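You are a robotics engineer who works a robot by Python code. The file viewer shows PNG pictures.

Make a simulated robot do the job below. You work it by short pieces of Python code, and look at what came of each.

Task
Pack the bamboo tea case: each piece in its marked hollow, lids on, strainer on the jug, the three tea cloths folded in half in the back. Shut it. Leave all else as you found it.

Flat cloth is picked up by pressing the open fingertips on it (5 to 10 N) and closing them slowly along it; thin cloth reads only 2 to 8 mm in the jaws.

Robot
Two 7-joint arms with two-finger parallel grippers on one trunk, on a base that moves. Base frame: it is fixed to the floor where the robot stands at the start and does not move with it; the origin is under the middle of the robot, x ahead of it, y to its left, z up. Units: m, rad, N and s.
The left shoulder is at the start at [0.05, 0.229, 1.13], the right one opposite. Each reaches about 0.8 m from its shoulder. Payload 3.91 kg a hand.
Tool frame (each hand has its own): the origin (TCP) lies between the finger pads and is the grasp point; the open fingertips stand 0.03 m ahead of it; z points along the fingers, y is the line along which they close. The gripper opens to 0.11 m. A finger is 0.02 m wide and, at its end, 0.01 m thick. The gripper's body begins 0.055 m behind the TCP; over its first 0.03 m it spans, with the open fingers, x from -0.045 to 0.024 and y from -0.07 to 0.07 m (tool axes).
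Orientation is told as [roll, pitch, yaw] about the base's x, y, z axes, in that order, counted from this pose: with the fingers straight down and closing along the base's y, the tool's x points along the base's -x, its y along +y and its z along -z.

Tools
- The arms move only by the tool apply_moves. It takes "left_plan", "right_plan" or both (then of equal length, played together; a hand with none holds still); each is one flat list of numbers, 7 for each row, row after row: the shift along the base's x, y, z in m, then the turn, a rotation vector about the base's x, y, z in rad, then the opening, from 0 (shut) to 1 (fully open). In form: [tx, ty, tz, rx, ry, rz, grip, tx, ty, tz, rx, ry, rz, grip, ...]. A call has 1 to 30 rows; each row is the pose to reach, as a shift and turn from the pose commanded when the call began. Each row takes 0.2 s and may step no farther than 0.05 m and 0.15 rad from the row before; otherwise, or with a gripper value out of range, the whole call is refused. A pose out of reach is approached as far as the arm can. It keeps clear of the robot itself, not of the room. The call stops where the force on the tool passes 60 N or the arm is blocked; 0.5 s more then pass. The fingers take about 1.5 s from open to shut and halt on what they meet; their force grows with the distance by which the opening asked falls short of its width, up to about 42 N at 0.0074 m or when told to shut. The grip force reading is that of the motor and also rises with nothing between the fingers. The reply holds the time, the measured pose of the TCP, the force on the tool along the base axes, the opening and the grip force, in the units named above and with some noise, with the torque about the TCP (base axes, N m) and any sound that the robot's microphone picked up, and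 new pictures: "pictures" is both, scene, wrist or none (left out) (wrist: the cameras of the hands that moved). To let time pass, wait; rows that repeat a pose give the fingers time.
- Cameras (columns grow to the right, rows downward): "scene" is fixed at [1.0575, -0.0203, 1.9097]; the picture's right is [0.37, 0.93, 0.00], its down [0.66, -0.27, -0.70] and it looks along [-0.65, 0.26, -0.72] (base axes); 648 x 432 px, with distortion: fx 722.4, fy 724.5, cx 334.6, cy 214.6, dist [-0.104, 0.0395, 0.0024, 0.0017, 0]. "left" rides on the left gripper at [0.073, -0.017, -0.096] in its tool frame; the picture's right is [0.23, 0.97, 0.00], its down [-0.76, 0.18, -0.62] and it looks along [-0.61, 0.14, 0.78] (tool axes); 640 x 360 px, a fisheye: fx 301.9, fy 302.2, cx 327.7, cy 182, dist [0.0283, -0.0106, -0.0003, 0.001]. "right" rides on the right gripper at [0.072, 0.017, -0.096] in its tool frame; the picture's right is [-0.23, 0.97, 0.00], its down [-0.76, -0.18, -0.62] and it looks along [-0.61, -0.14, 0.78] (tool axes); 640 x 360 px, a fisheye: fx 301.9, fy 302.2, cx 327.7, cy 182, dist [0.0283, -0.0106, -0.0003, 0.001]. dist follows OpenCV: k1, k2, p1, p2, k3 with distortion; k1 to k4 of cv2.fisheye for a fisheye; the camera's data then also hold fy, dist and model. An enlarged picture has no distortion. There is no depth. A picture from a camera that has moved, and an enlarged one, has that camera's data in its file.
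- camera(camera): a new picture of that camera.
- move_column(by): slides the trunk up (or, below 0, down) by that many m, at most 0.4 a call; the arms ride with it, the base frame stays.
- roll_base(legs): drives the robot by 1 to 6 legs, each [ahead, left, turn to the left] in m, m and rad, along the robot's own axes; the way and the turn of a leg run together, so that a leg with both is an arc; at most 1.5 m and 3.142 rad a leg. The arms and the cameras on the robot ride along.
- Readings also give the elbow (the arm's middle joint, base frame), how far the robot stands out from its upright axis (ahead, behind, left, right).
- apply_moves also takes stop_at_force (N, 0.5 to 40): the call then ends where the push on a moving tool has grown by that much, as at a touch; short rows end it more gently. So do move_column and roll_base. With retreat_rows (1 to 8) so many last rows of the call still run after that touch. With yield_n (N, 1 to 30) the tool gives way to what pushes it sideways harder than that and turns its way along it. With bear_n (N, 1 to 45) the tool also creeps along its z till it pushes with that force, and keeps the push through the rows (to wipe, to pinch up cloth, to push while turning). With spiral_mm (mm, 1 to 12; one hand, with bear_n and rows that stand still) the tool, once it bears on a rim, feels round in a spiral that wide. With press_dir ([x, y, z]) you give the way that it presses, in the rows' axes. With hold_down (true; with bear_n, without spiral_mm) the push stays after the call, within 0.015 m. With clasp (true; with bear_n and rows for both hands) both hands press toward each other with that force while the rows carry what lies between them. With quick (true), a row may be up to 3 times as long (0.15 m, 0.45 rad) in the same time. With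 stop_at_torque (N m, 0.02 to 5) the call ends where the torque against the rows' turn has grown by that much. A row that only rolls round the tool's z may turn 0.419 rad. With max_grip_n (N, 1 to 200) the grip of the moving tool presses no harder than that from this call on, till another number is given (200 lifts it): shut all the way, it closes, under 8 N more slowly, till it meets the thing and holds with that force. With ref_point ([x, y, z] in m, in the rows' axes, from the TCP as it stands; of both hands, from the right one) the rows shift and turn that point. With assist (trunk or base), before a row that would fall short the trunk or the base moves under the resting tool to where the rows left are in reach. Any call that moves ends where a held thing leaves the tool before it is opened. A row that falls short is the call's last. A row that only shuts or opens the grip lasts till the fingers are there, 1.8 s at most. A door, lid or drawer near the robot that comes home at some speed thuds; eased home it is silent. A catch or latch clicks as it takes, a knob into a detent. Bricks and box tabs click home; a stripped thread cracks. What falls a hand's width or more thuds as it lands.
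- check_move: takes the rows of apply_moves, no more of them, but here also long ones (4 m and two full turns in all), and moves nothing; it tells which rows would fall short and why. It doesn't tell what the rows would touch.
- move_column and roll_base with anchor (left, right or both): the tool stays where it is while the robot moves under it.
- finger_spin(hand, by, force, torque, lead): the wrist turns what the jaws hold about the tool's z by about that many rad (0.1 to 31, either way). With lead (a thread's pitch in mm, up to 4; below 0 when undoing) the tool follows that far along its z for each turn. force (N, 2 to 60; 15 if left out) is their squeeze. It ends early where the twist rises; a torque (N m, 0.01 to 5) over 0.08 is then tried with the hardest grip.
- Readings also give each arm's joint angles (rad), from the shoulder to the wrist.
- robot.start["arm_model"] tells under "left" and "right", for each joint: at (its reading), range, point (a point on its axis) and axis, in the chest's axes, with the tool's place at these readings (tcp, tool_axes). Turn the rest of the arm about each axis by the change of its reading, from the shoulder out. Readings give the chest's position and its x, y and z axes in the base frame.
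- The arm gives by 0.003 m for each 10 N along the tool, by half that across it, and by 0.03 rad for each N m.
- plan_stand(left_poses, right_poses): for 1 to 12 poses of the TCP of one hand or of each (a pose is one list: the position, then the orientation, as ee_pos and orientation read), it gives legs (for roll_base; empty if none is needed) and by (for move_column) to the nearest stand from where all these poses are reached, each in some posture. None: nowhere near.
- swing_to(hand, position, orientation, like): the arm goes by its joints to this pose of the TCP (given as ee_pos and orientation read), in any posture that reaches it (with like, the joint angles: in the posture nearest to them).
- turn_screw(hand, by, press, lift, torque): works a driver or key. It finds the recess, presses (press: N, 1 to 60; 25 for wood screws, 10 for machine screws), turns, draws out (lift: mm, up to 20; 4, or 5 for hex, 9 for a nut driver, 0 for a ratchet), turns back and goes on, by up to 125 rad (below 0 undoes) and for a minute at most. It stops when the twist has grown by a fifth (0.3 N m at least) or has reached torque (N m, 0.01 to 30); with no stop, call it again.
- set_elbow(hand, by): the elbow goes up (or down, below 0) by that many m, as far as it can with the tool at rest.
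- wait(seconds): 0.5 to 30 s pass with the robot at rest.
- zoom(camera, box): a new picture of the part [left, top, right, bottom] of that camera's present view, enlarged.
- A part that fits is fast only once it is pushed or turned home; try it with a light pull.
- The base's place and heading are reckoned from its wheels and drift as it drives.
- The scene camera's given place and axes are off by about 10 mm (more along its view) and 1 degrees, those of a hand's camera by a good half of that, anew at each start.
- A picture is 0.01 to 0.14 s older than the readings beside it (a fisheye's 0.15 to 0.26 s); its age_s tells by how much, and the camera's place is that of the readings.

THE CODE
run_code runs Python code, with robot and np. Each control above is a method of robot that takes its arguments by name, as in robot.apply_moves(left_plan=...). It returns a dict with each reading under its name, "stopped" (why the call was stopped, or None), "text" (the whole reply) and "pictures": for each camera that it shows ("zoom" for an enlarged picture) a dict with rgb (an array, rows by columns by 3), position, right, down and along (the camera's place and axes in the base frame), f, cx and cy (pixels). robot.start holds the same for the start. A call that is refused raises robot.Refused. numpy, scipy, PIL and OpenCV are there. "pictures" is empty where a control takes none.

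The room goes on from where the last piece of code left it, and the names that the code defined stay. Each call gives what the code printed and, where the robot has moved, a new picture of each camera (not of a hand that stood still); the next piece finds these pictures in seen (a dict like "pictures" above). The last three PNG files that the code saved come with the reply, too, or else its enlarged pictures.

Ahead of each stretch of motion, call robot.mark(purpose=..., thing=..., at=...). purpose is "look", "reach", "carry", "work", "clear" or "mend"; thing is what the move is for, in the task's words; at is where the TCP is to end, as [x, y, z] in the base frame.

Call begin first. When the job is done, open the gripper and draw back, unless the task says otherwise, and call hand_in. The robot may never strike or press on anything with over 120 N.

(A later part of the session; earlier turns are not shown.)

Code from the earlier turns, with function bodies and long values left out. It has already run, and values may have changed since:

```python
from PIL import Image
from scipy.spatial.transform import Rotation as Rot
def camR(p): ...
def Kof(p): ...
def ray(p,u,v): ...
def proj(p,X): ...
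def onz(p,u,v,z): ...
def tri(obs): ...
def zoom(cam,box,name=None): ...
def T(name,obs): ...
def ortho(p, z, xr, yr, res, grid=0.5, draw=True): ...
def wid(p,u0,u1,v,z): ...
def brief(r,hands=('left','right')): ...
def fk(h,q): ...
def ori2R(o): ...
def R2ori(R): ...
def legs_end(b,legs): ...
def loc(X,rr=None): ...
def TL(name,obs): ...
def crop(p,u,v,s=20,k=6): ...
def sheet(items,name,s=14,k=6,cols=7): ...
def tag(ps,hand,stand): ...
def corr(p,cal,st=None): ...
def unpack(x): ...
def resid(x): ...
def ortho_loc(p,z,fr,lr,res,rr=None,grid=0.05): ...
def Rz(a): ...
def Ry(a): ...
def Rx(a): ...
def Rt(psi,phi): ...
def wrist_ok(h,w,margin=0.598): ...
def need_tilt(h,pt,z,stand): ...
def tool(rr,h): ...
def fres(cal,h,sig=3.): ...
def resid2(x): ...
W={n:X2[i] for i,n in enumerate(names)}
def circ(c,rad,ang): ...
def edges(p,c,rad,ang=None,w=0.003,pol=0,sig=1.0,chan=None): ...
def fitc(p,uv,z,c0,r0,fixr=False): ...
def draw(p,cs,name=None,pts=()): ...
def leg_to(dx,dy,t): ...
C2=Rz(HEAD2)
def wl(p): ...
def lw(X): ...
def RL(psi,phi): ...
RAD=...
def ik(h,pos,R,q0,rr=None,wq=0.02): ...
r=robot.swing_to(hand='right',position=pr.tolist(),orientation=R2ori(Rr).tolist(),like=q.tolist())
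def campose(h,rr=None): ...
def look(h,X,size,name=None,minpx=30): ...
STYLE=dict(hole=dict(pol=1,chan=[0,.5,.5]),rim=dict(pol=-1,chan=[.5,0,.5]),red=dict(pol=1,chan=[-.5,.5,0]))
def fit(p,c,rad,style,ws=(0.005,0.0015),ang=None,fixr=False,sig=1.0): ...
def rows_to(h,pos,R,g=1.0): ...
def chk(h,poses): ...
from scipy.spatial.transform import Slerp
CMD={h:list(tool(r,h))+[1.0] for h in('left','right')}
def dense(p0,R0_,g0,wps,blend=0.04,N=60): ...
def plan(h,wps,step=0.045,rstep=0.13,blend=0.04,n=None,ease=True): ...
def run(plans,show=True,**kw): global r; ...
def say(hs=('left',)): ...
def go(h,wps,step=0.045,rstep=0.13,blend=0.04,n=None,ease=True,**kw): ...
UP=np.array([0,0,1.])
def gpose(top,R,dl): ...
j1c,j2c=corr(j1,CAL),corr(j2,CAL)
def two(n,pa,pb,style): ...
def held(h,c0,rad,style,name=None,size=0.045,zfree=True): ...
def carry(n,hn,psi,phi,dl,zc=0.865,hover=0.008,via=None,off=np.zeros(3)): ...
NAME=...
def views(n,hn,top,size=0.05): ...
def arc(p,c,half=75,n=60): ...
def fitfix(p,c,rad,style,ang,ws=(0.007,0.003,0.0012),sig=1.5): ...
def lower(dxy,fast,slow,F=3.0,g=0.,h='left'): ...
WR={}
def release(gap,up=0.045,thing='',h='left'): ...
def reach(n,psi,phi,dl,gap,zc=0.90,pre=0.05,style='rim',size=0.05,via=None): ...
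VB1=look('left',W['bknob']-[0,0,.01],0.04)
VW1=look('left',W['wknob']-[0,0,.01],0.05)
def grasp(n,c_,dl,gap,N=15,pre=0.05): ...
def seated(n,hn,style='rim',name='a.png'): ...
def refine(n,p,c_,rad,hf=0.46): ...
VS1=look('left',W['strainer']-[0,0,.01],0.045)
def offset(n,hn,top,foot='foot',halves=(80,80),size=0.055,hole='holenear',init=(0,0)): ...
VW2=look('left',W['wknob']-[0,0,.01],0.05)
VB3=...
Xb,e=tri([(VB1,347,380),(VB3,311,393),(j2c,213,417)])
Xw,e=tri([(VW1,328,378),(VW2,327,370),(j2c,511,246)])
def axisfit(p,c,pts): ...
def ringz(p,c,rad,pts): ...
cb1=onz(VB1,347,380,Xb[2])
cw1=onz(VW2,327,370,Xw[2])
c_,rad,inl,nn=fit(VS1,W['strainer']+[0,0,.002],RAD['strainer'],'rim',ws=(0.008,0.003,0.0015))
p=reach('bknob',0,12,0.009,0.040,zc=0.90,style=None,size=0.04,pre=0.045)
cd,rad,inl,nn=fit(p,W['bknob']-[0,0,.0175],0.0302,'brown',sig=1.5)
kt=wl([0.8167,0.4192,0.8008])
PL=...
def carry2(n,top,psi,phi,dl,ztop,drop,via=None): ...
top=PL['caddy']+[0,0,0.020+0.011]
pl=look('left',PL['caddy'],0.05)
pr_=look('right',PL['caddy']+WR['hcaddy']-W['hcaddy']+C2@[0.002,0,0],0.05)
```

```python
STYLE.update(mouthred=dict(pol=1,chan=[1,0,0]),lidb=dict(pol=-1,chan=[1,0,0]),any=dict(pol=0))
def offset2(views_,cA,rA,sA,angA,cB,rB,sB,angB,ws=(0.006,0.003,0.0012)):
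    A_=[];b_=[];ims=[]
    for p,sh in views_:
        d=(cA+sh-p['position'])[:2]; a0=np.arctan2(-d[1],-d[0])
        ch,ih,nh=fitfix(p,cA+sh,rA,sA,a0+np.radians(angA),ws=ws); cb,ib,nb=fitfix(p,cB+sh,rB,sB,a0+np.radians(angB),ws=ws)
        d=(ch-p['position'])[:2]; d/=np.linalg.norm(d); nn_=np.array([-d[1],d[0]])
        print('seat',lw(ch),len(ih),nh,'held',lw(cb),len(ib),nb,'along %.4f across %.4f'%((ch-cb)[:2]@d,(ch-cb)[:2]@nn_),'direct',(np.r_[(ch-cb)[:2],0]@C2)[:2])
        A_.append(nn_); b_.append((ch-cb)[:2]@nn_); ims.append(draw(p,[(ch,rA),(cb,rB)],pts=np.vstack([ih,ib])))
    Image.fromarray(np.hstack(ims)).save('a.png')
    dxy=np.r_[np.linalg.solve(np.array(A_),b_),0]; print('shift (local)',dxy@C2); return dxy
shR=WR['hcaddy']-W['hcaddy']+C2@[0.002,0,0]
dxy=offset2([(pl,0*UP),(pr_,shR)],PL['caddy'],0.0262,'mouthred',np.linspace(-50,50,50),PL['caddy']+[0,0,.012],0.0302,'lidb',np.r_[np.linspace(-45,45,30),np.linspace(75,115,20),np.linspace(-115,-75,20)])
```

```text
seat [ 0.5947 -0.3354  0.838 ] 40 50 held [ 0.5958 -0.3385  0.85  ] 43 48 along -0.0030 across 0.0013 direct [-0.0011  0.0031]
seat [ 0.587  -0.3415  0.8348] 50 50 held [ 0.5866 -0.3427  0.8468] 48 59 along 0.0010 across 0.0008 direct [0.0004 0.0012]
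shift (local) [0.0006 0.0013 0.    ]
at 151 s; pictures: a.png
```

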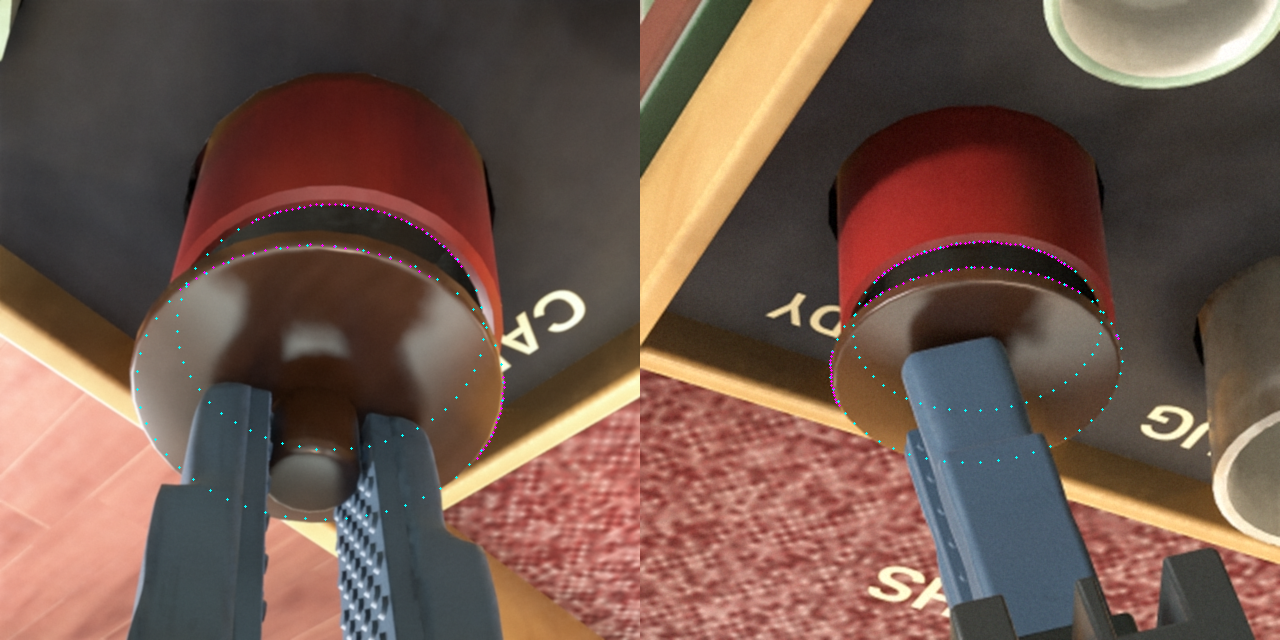

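```python
def lower2(dxy,depth,F=4.0,h='left',g=0.):
    rows=[np.r_[dxy+[0,0,-0.001],0,0,0,g]]+[np.r_[dxy+[0,0,-z],0,0,0,g] for z in np.arange(0.003,depth+1e-6,0.0015)]
    z0=CMD[h][0][2]; run({h:np.array(rows)},stop_at_force=F); print('went down',z0-tool(r,h)[0][2])
lower2(C2@[0.0008,0.0014,0],0.018)
pl=look('left',PL['caddy'],0.05); pr_=look('right',PL['caddy']+shR,0.05)
Image.fromarray(np.hstack([pl['rgb'],pr_['rgb']])).save('a.png')
```

```text
t 152.8 ["left joints allow a turn about the tool's z of: [3.316, -2.793]", 'stops so far: 1', "stopped in row 7 (left hand): the force on the tool changed by as much as was asked; the commanded pose now lies on the row's line, as far along as the tool got"]
  left loc [ 0.5923 -0.3323  0.8824] err [0. 0. 0.] F [-0.2, 0.1, -0.2] T [-0.02, -0.03, -0.01] gap 0.014 gf 27.8 q [1.223, -0.106, -1.169, 0.731, 0.946, -1.384, 0.33]
went down 0.007141099615409985
at 153 s; pictures: scene, left, a.png
```

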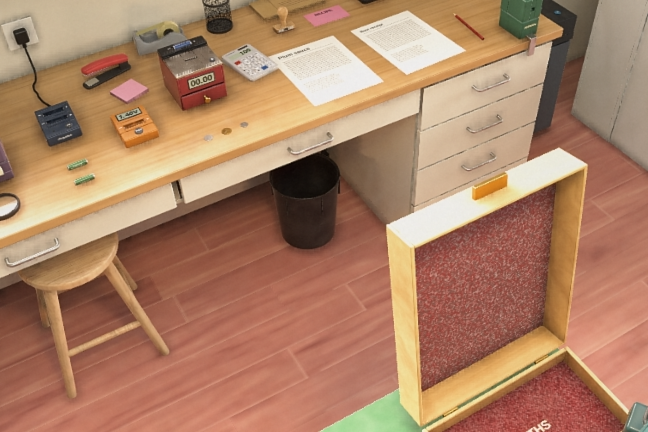

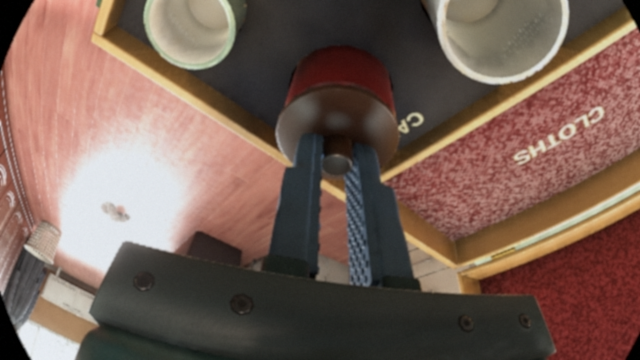

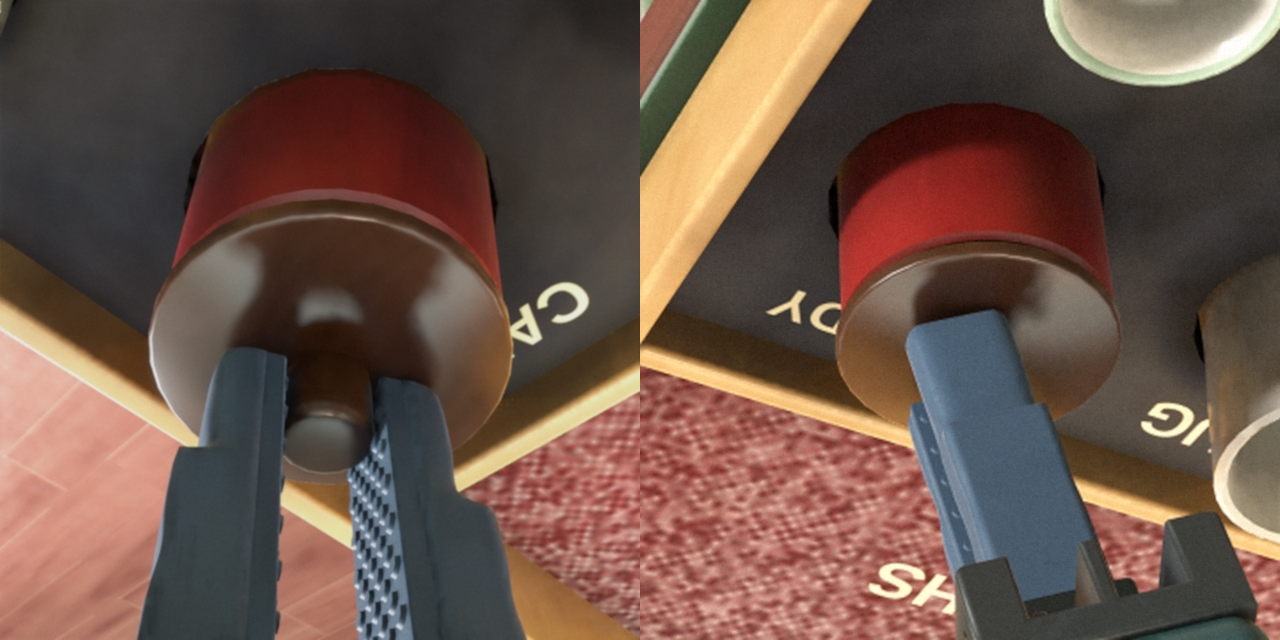

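```python
STYLE['rimtop']=dict(pol=-1,chan=[0,.5,.5])
dxy=offset2([(pl,0*UP),(pr_,shR)],PL['caddy']+C2@[.001,.001,0],0.0293,'rimtop',np.linspace(-50,50,50),PL['caddy']+C2@[.001,.001,.006],0.0303,'any',np.r_[np.linspace(85,135,25),np.linspace(-135,-85,25)],ws=(0.002,0.001))
```

```text
seat [ 0.5951 -0.3357  0.838 ] 50 50 held [ 0.5961 -0.3368  0.844 ] 40 48 along -0.0015 across -0.0000 direct [-0.001   0.0011]
seat [ 0.5873 -0.3413  0.8348] 46 47 held [ 0.586  -0.3424  0.8408] 24 32 along 0.0017 across 0.0002 direct [0.0013 0.0011]
shift (local) [-0.0002  0.0002  0.    ]
at 153 s; pictures: a.png
```

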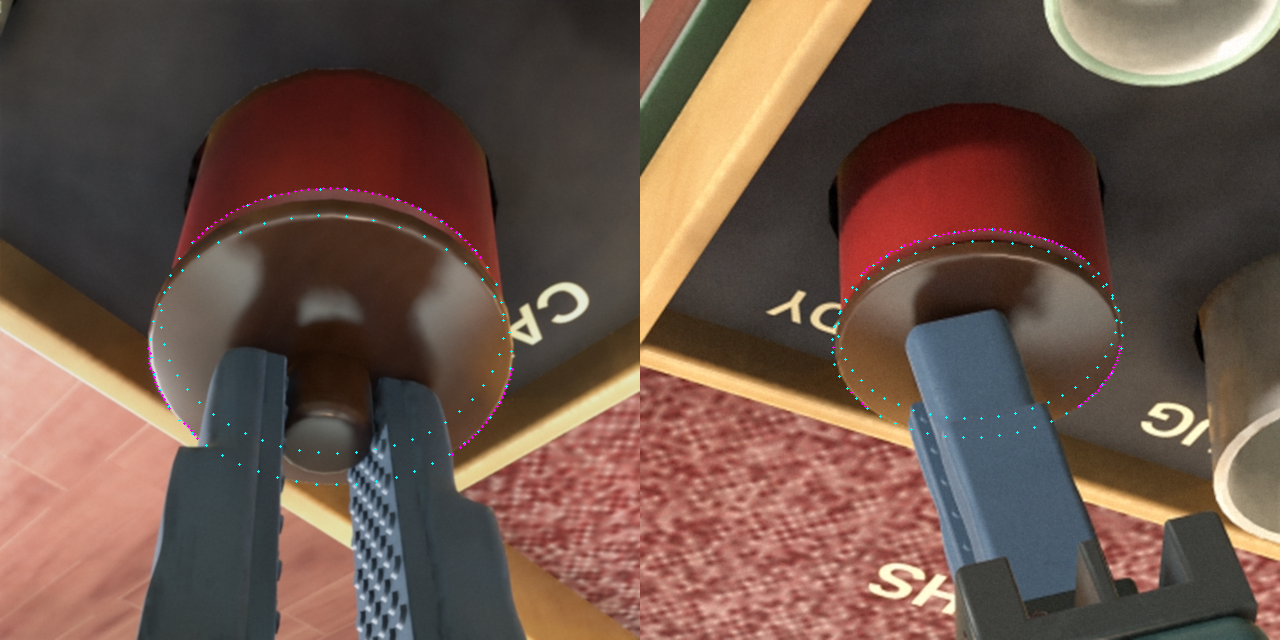

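```python
robot.mark(purpose="work",thing="caddy lid",at=(CMD['left'][0]-[0,0,0.004]).tolist())
z0=tool(r,'left')[0][2]
run({'left':np.array([[0,0,0,0,0,0,0.]]*6)},bear_n=20,press_dir=[0,0,-1]); print('went down',z0-tool(r,'left')[0][2])
pl=look('left',PL['caddy'],0.05); pr_=look('right',PL['caddy']+shR,0.05)
Image.fromarray(np.hstack([pl['rgb'],pr_['rgb']])).save('a.png')
```

```text
t 154.2 ["left joints allow a turn about the tool's z of: [3.316, -2.793]", 'stops so far: 1']
  left loc [ 0.592  -0.3329  0.8787] err [0. 0. 0.] F [-0.1, -3.9, 20.1] T [-0.18, 0.04, 0.01] gap 0.014 gf 27.8 q [1.218, -0.119, -1.169, 0.709, 0.935, -1.368, 0.321]
went down 0.0036999999999999256
at 154 s; pictures: scene, left, a.png
```

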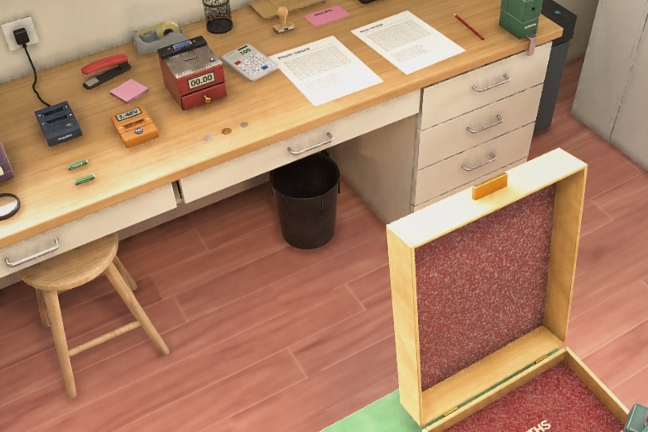

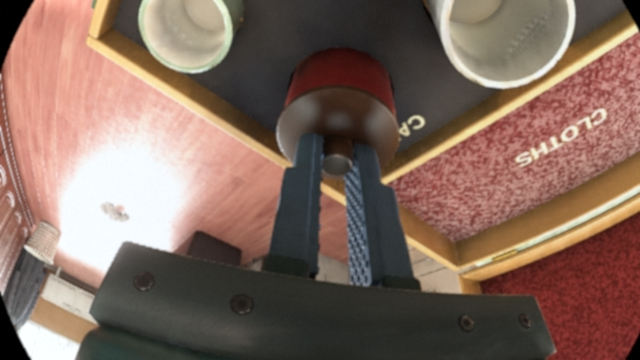

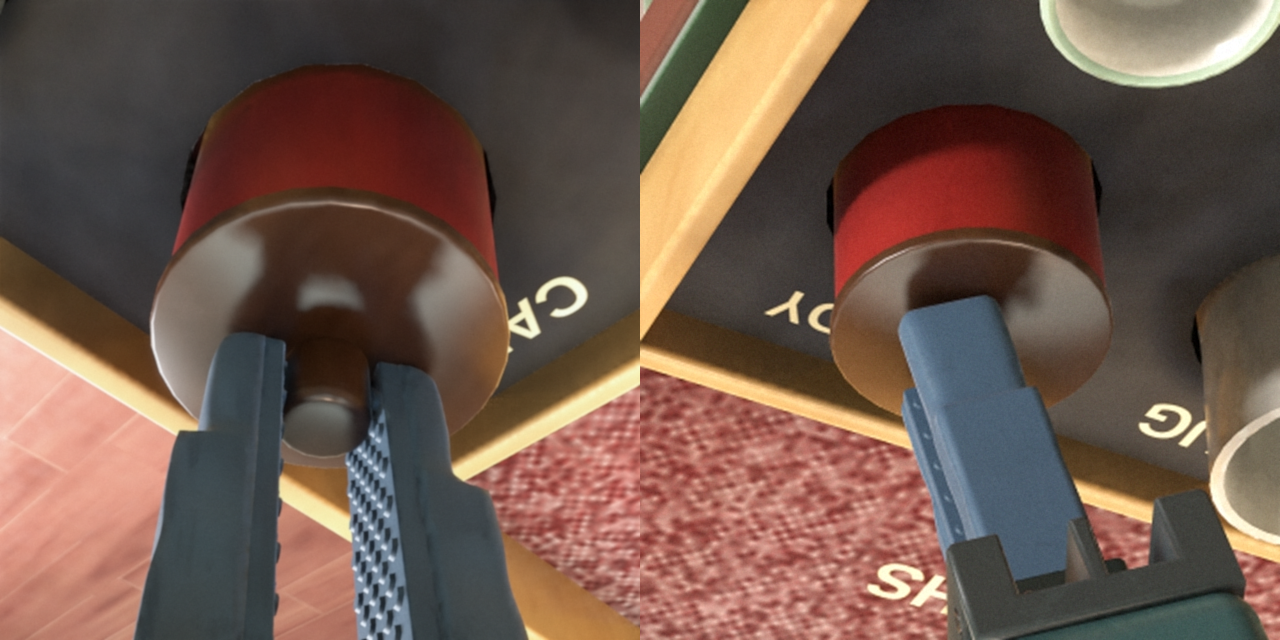

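```python
z0=tool(r,'left')[0][2]
run({'left':np.array([[0,0,.004,0,0,0,0.],[0,0,.008,0,0,0,0.],[0,0,.008,0,0,0,0.],[0,0,.008,0,0,0,0.]])}); print('went up',tool(r,'left')[0][2]-z0)
CMD['left'][:2]=tool(r,'left')
pl=look('left',PL['caddy'],0.05); pr2=look('right',PL['caddy']+shR,0.05)
Image.fromarray(np.hstack([pl['rgb'],pr2['rgb']])).save('a.png')
```

```text
t 155.1 ["left joints allow a turn about the tool's z of: [3.316, -2.793]", 'stops so far: 1']
  left loc [ 0.5921 -0.333   0.8788] err [0. 0. 0.] F [-0.7, -0.8, 6.0] T [-0.02, 0.11, 0.0] gap 0.014 gf 26.9 q [1.216, -0.113, -1.168, 0.719, 0.935, -1.374, 0.326]
went up 9.999999999998899e-05
at 155 s; pictures: scene, a.png
```

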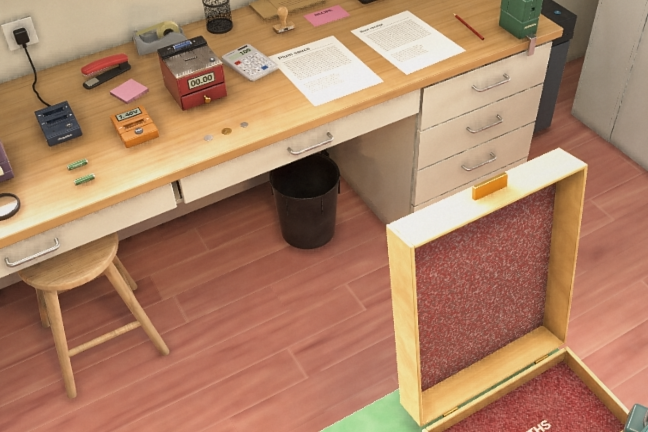

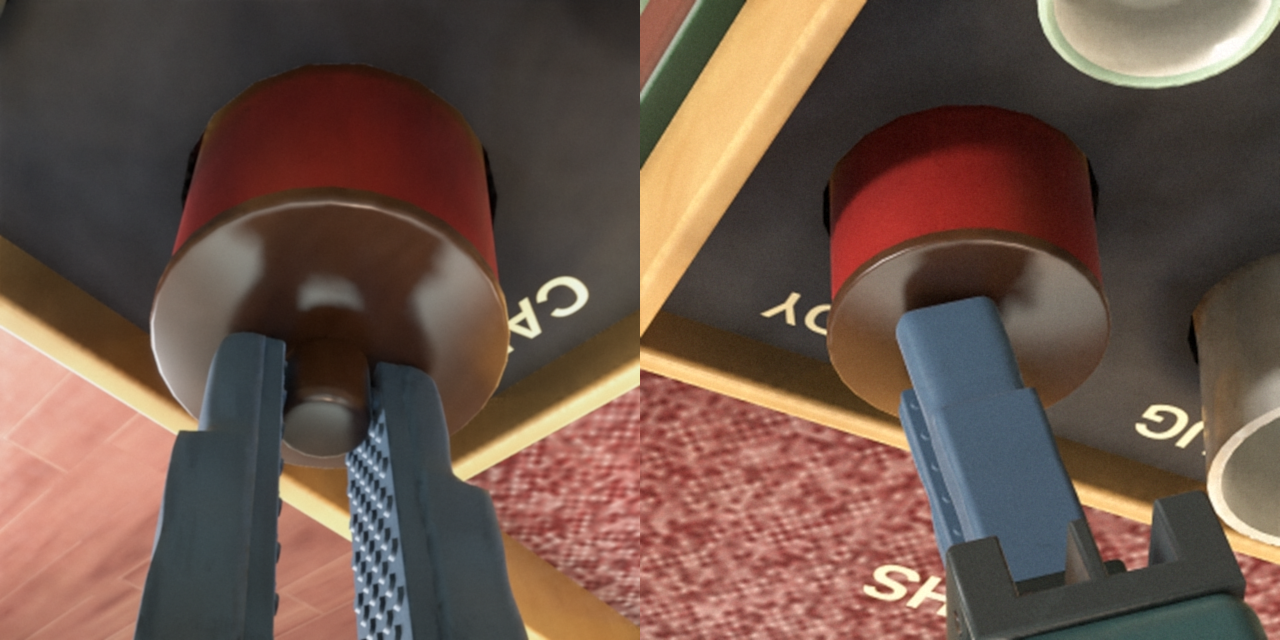

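```python
run({'left':np.array([[0,0,.004,0,0,0,0.],[0,0,.0075,0,0,0,0.],[0,0,.0075,0,0,0,0.],[0,0,.0075,0,0,0,0.]])}); print('went up',tool(r,'left')[0][2]-z0)
CMD['left'][:2]=tool(r,'left')
pl=look('left',PL['caddy'],0.05); pr2=look('right',PL['caddy']+shR,0.05)
Image.fromarray(np.hstack([pl['rgb'],pr2['rgb']])).save('a.png')
```

```text
t 156.0 ["left joints allow a turn about the tool's z of: [3.316, -2.793]", 'stops so far: 1']
  left loc [ 0.5924 -0.332   0.8818] err [0. 0. 0.] F [-0.1, 0.1, -0.6] T [0.0, -0.01, -0.01] gap 0.014 gf 27.7 q [1.22, -0.11, -1.162, 0.726, 0.941, -1.388, 0.325]
went up 0.0030999999999999917
at 156 s; pictures: scene, left, a.png
```

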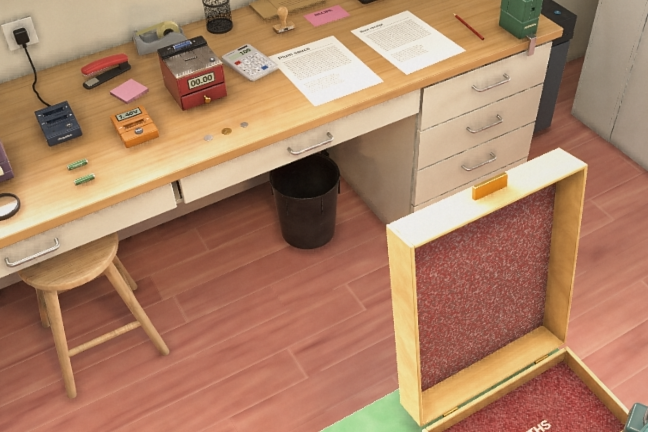

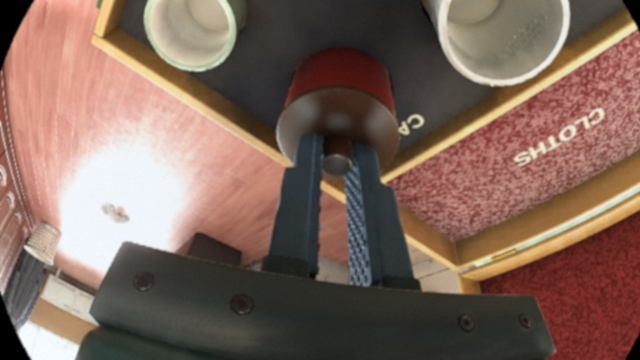

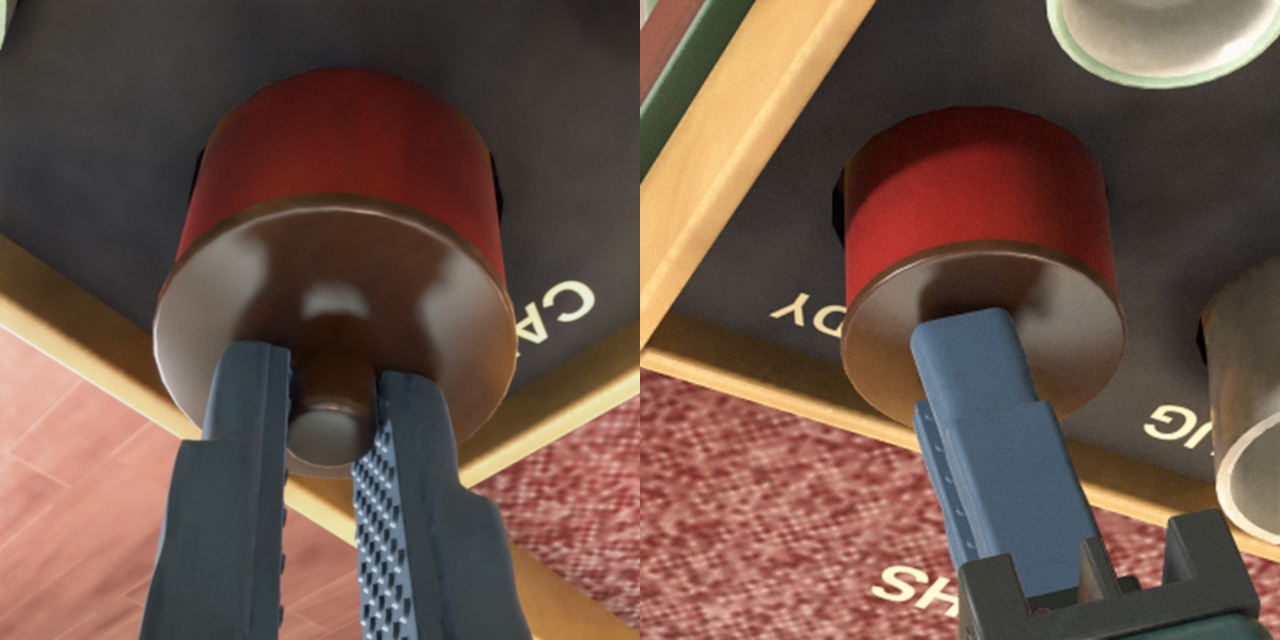

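```python
robot.mark(purpose="carry",thing="caddy",at=(CMD['left'][0]-[0,0,0.003]).tolist())
run({'left':np.array([np.r_[C2@[-0.0003,-0.0007,-0.002],0,0,0,0.],np.r_[C2@[-0.0003,-0.0007,-0.0035],0,0,0,0.]])})
release(0.030,thing='caddy lid',up=0.04)
pr2=look('right',PL['caddy']+shR,0.05,'b')
p=reach('wknob',30,17,0.009,0.040,zc=0.91,style=None,size=0.05,pre=0.045)
cd,rad,inl,nn=fit(p,W['wknob']-[0,0,.0175],0.039,'rim',ws=(0.007,0.003,0.0015),sig=1.5); print(lw(cd),2*rad,len(inl),nn)
draw(p,[(cd,rad),(cd+[0,0,.0175],0.0062)],'a.png',inl)
```

```text
t 156.8 ["left joints allow a turn about the tool's z of: [3.316, -2.793]", 'stops so far: 1']
  left loc [ 0.5925 -0.3332  0.8791] err [-0.0004  0.0005  0.0008] F [0.0, 0.1, 0.0] T [0.0, 0.02, -0.01] gap 0.014 gf 27.7 q [1.218, -0.117, -1.162, 0.71, 0.939, -1.379, 0.321]
t 158.2 ["left joints allow a turn about the tool's z of: [3.316, -2.793]", 'stops so far: 1']
  left loc [ 0.5918 -0.3334  0.9195] err [0.0002 0.0007 0.0012] F [-0.3, 0.3, 0.1] T [-0.03, -0.05, -0.02] gap 0.0301 gf 0.1 q [1.269, -0.098, -1.131, 0.778, 0.951, -1.464, 0.346]
t 163.3 ["left joints allow a turn about the tool's z of: [3.142, -2.793]", 'stops so far: 1']
  left loc [0.7613 0.5948 0.8658] err [0.0006 0.0009 0.0006] F [-0.3, 0.2, 0.3] T [0.0, -0.05, 0.0] gap 0.0391 gf 0.0 q [0.613, 1.649, -1.382, 0.827, 2.136, -0.789, 0.192]
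[0.7651 0.6007 0.7826] 0.07917398784815301 79 85
at 163 s; pictures: scene, left, b.png, a.png
```

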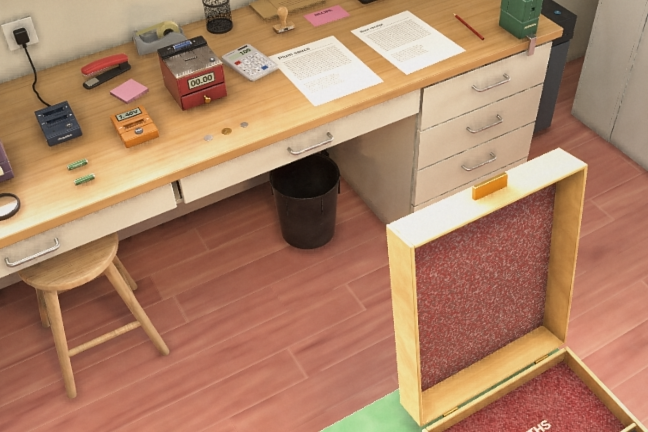

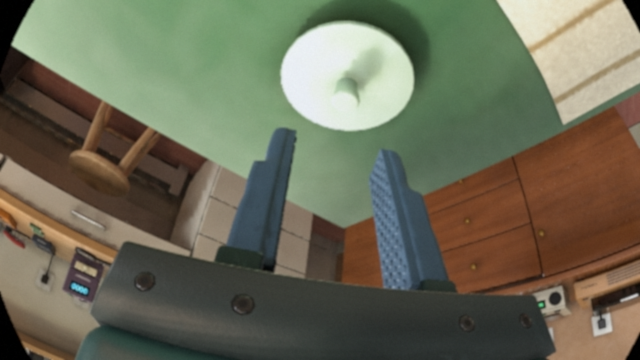

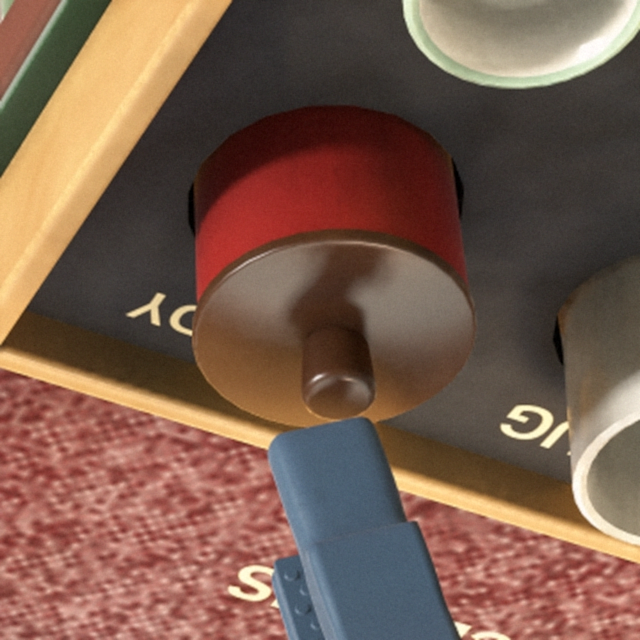

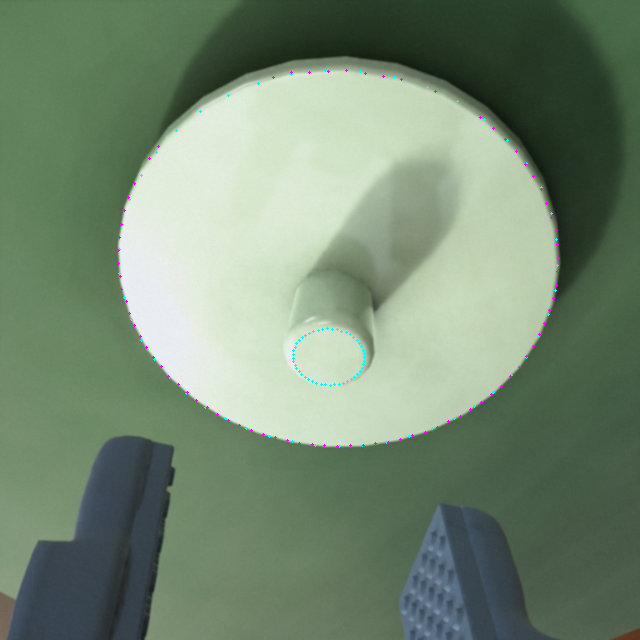

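```python
kt=wl([0.7643,0.6002,0.8012])
grasp('wknob',kt,0.008,0.030,N=25,pre=0.045)
top=PL['bowl']+[0,0,0.020+0.010]
carry2('wknob',top,-50,17,0.008,0.905,0.011)
shR=WR['hbowl']-W['hbowl']+C2@[0.003,0,0]
pl=look('left',PL['bowl'],0.06); pr_=look('right',PL['bowl']+shR,0.06)
Image.fromarray(np.hstack([pl['rgb'],pr_['rgb']])).save('a.png')
```

```text
t 165.2 ["left joints allow a turn about the tool's z of: [3.142, -2.793]", 'stops so far: 1']
  left loc [0.7586 0.5965 0.823 ] err [0.0001 0.0005 0.0008] F [0.1, 0.1, 0.4] T [-0.01, -0.01, 0.0] gap 0.014 gf 23.8 q [0.565, 1.546, -1.436, 0.721, 2.241, -0.731, 0.127]
t 169.7 ["left joints allow a turn about the tool's z of: [4.014, -2.967]", 'stops so far: 1']
  left loc [ 0.5832 -0.1384  0.8896] err [-0.      0.0007  0.001 ] F [-0.1, 0.3, -0.3] T [-0.03, -0.03, 0.0] gap 0.014 gf 24.1 q [0.895, 0.557, -1.035, 1.815, 0.834, -1.597, 0.745]
at 170 s; pictures: scene, left, a.png
```

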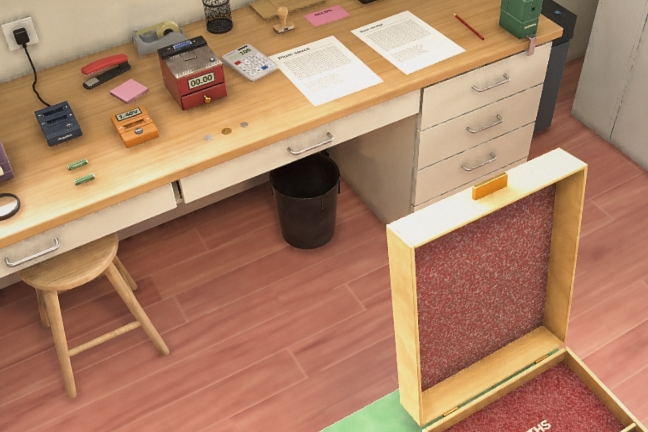

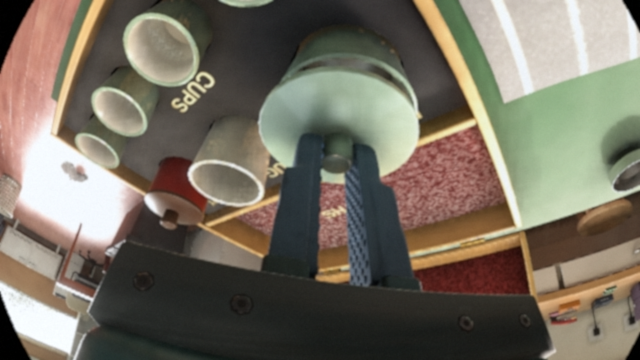

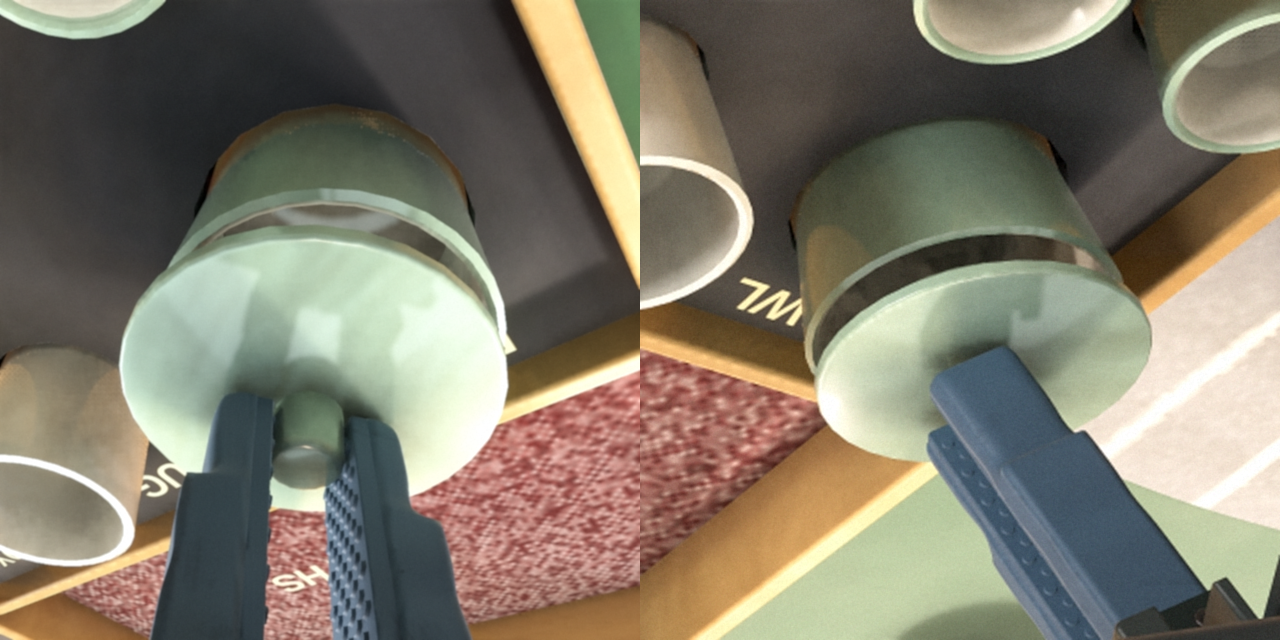

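```python
STYLE.update(mouthg=dict(pol=1,chan=[-.5,1,0]),lidg=dict(pol=-1,chan=[-.3,1,0]))
dxy=offset2([(pl,0*UP),(pr_,shR)],PL['bowl'],0.0357,'mouthg',np.linspace(-55,55,50),PL['bowl']+[0,0,.010],0.0393,'lidg',np.r_[np.linspace(-50,50,30),np.linspace(85,125,20),np.linspace(-125,-85,20)])
```

```text
seat [ 0.5894 -0.1402  0.8376] 31 41 held [ 0.5896 -0.1462  0.8476] 32 37 along -0.0038 across 0.0047 direct [-0.0001  0.0061]
seat [ 0.5834 -0.1494  0.8339] 49 49 held [ 0.5835 -0.148   0.8439] 55 65 along -0.0012 across -0.0008 direct [-0.0002 -0.0014]
shift (local) [0.0035 0.0033 0.    ]
at 170 s; pictures: a.png
```

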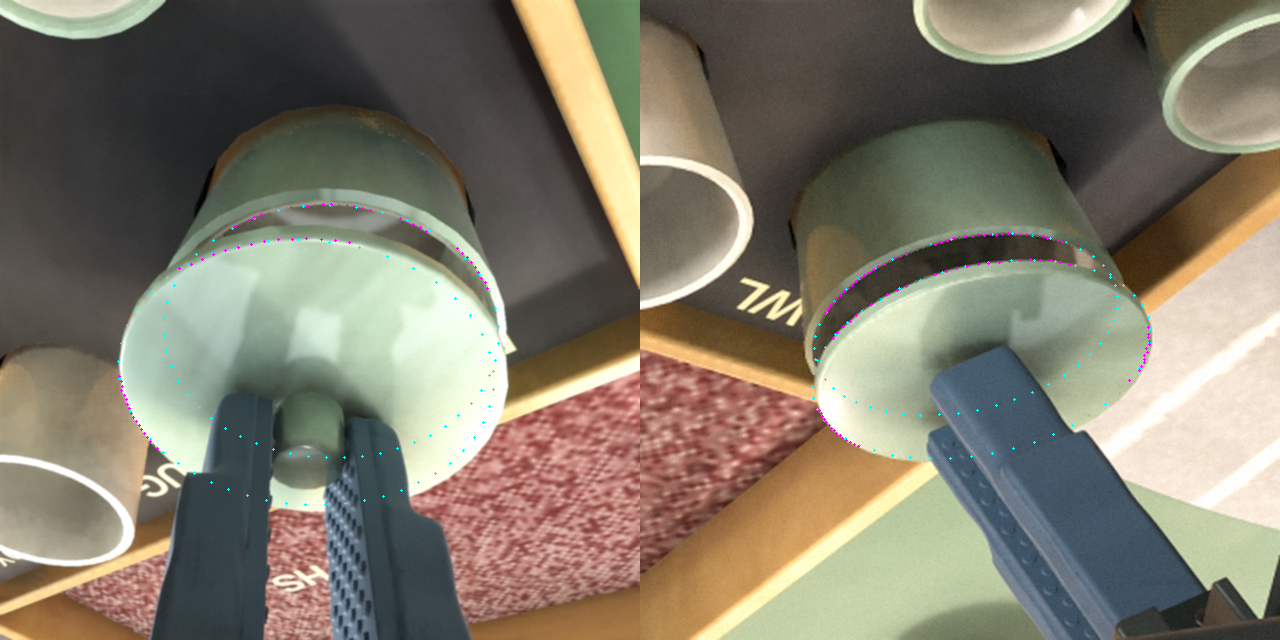

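```python
lower2(C2@[0.0031,0.0027,0],0.020,F=3.0)
pl=look('left',PL['bowl'],0.06); pr_=look('right',PL['bowl']+shR,0.06)
Image.fromarray(np.hstack([pl['rgb'],pr_['rgb']])).save('a.png')
```

```text
t 172.1 ["left joints allow a turn about the tool's z of: [4.014, -2.967]", 'stops so far: 1', "stopped in row 10 (left hand): the force on the tool changed by as much as was asked; the commanded pose now lies on the row's line, as far along as the tool got"]
  left loc [ 0.5858 -0.1357  0.8775] err [0. 0. 0.] F [0.0, 0.1, 0.6] T [0.02, -0.03, -0.01] gap 0.014 gf 23.7 q [0.874, 0.564, -1.04, 1.801, 0.82, -1.567, 0.733]
went down 0.011115743063139782
at 172 s; pictures: scene, left, a.png
```

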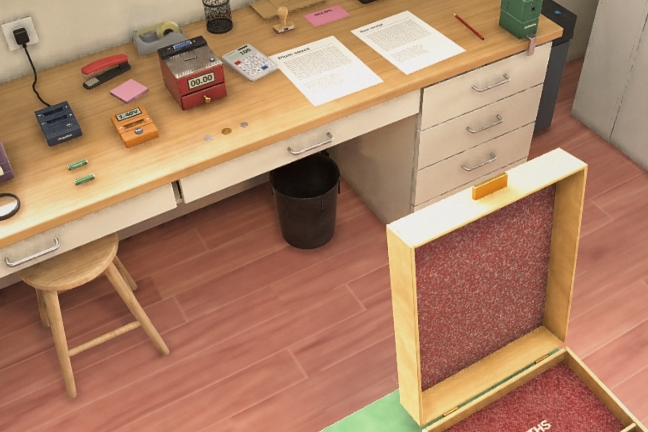

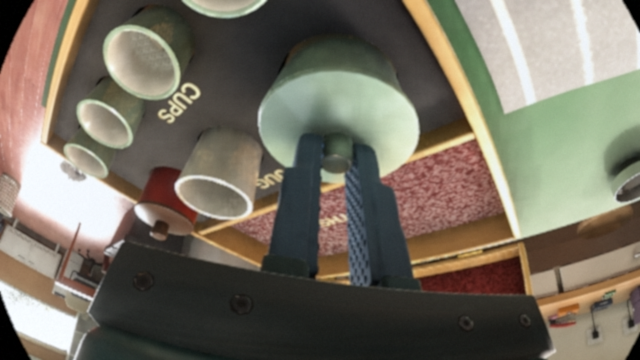

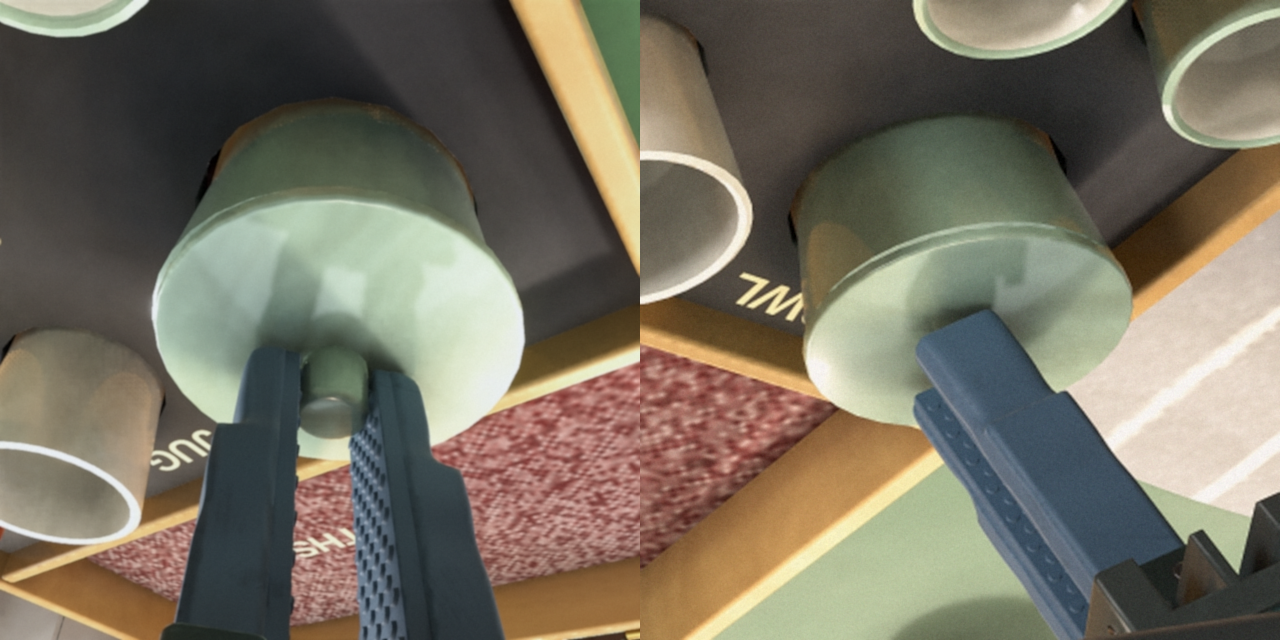

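```python
release(0.030,thing='bowl lid',up=0.04)
pr2=look('right',PL['bowl']+shR,0.06,'b')
p,c_,rad=reach('strainer',-40,14,0.009,0.086,zc=0.90,pre=0.045)
c_=refine('strainer',p,c_,rad,hf=0.2)
```

```text
t 173.8 ["left joints allow a turn about the tool's z of: [4.014, -2.793]", 'stops so far: 1']
  left loc [ 0.5856 -0.1352  0.9172] err [ 0.0002 -0.0005 -0.0003] F [0.0, 0.1, 0.0] T [0.0, -0.01, 0.0] gap 0.0301 gf 0.1 q [0.934, 0.564, -0.998, 1.843, 0.878, -1.658, 0.747]
t 176.1 ["left joints allow a turn about the tool's z of: [2.967, -4.014]", 'stops so far: 1']
  left loc [0.8257 0.0766 0.8665] err [-0.0005  0.0003  0.0005] F [-0.1, 0.3, 0.2] T [-0.02, -0.03, 0.0] gap 0.0859 gf 0.0 q [0.89, 0.895, -0.812, 1.192, 1.121, -1.349, 0.04]
strainer [0.827  0.0723 0.8007] moved [-0.0021 -0.0014  0.    ] dia 0.0639 0.0634 90 90
dz 0.0015 [0.8261 0.0728 0.8021] 0.06317268470292861
at 176 s; pictures: scene, left, b.png, a.png
```

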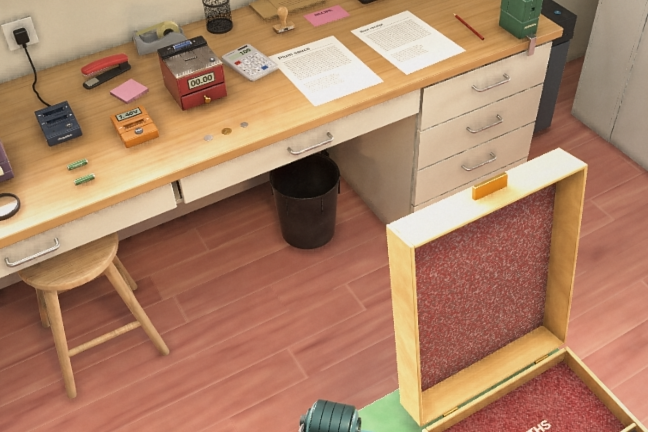

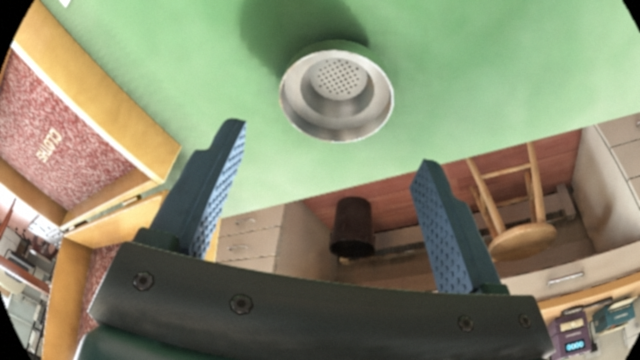

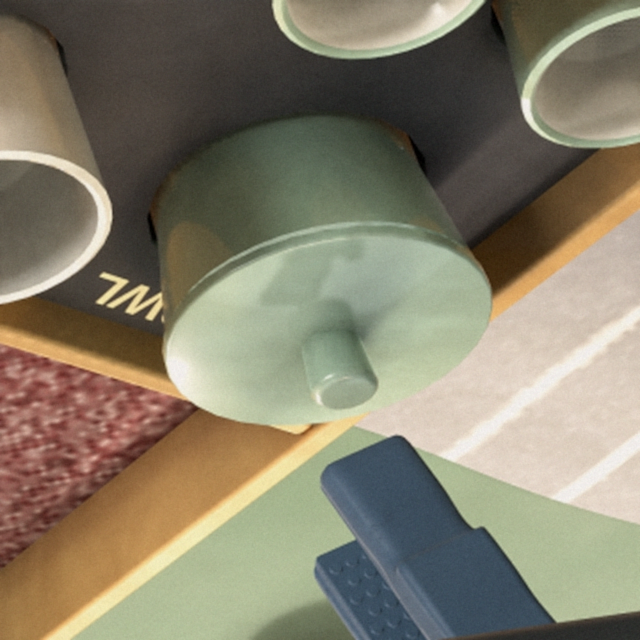

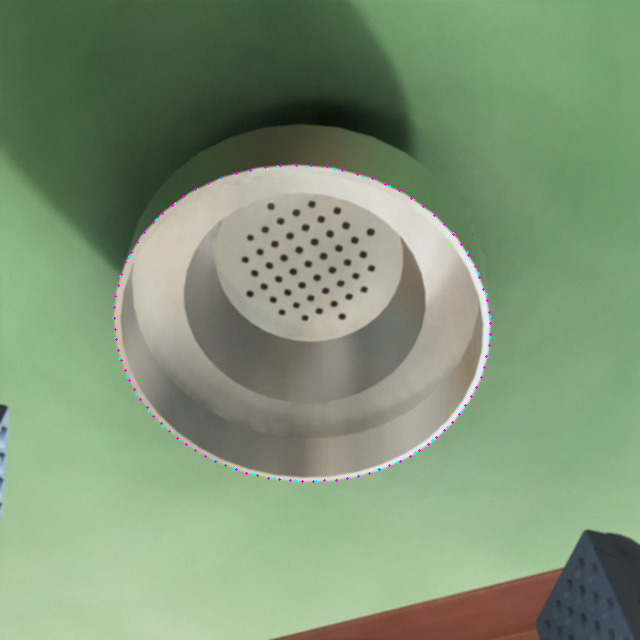

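```python
grasp('strainer',c_,0.009,0.078,N=10,pre=0.045)
top=PL['jug']+[0,0,0.029]
carry2('strainer',top,-60,14,0.009,0.915,0.017,via=[0.70,-0.06,0])
shR=WR['hjug']-W['hjug']+C2@[0.003,0,0]
pl=look('left',PL['jug']+[0,0,.01],0.055); pr_=look('right',PL['jug']+shR+[0,0,.01],0.055)
Image.fromarray(np.hstack([pl['rgb'],pr_['rgb']])).save('a.png')
```

```text
t 178.8 ["left joints allow a turn about the tool's z of: [2.967, -4.014]", 'stops so far: 1']
  left loc [0.8228 0.0766 0.8219] err [-0.0006 -0.0005 -0.0006] F [-0.1, 0.1, 0.2] T [-0.01, -0.01, 0.0] gap 0.0596 gf 12.7 q [0.829, 0.857, -0.82, 1.131, 1.096, -1.257, 0.023]
t 181.9 ["left joints allow a turn about the tool's z of: [3.665, -3.142]", 'stops so far: 1']
  left loc [ 0.589  -0.2406  0.8946] err [-0.0005  0.0005 -0.0002] F [0.2, 0.1, -0.1] T [0.01, 0.02, 0.0] gap 0.0596 gf 12.2 q [1.059, 0.244, -1.079, 1.361, 0.888, -1.562, 0.485]
at 182 s; pictures: scene, left, a.png
```

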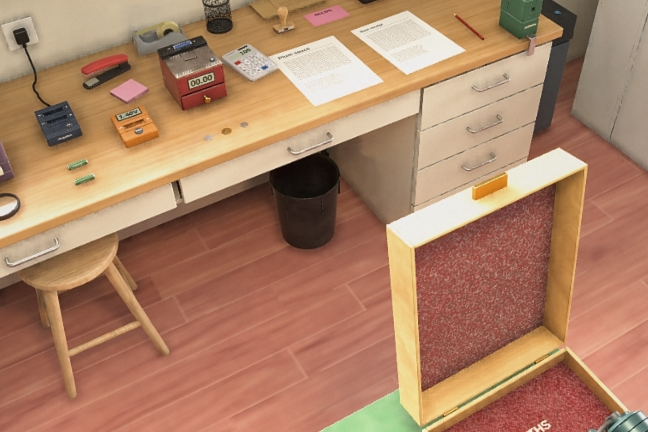

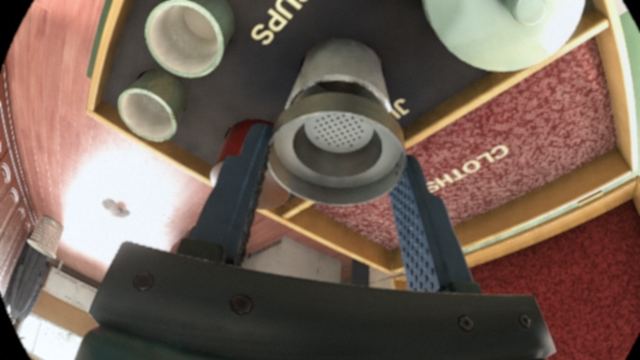

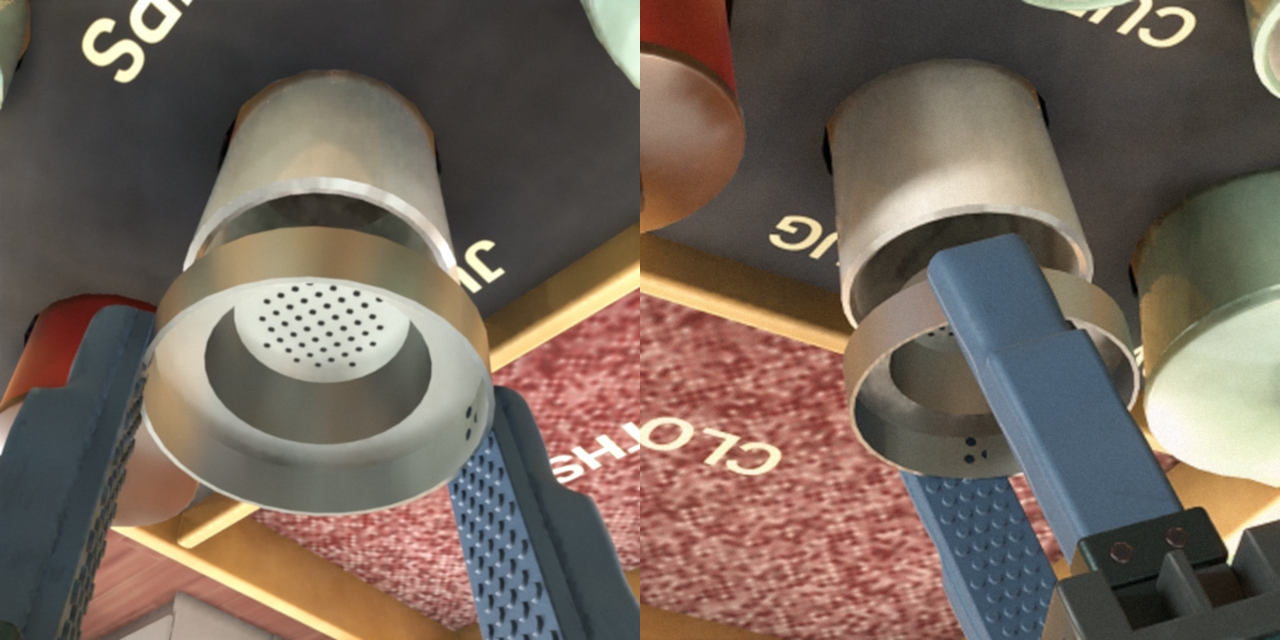

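```python
STYLE.update(mouthw=dict(pol=1,chan=[.33,.33,.33]))
dxy=offset2([(pl,0*UP),(pr_,shR)],PL['jug'],0.0256,'mouthw',np.linspace(-65,65,50),top,0.0317,'any',np.linspace(70,290,70),ws=(0.004,0.002,0.001))
```

```text
seat [ 0.5905 -0.2445  0.8454] 45 50 held [ 0.5913 -0.2441  0.8744] 55 67 along -0.0002 across -0.0008 direct [-0.0008 -0.0004]
seat [ 0.5854 -0.2498  0.8422] 49 50 held [ 0.5843 -0.2472  0.8712] 39 61 along -0.0010 across -0.0027 direct [ 0.0011 -0.0026]
shift (local) [ 0.0011 -0.0026  0.    ]
at 182 s; pictures: a.png
```

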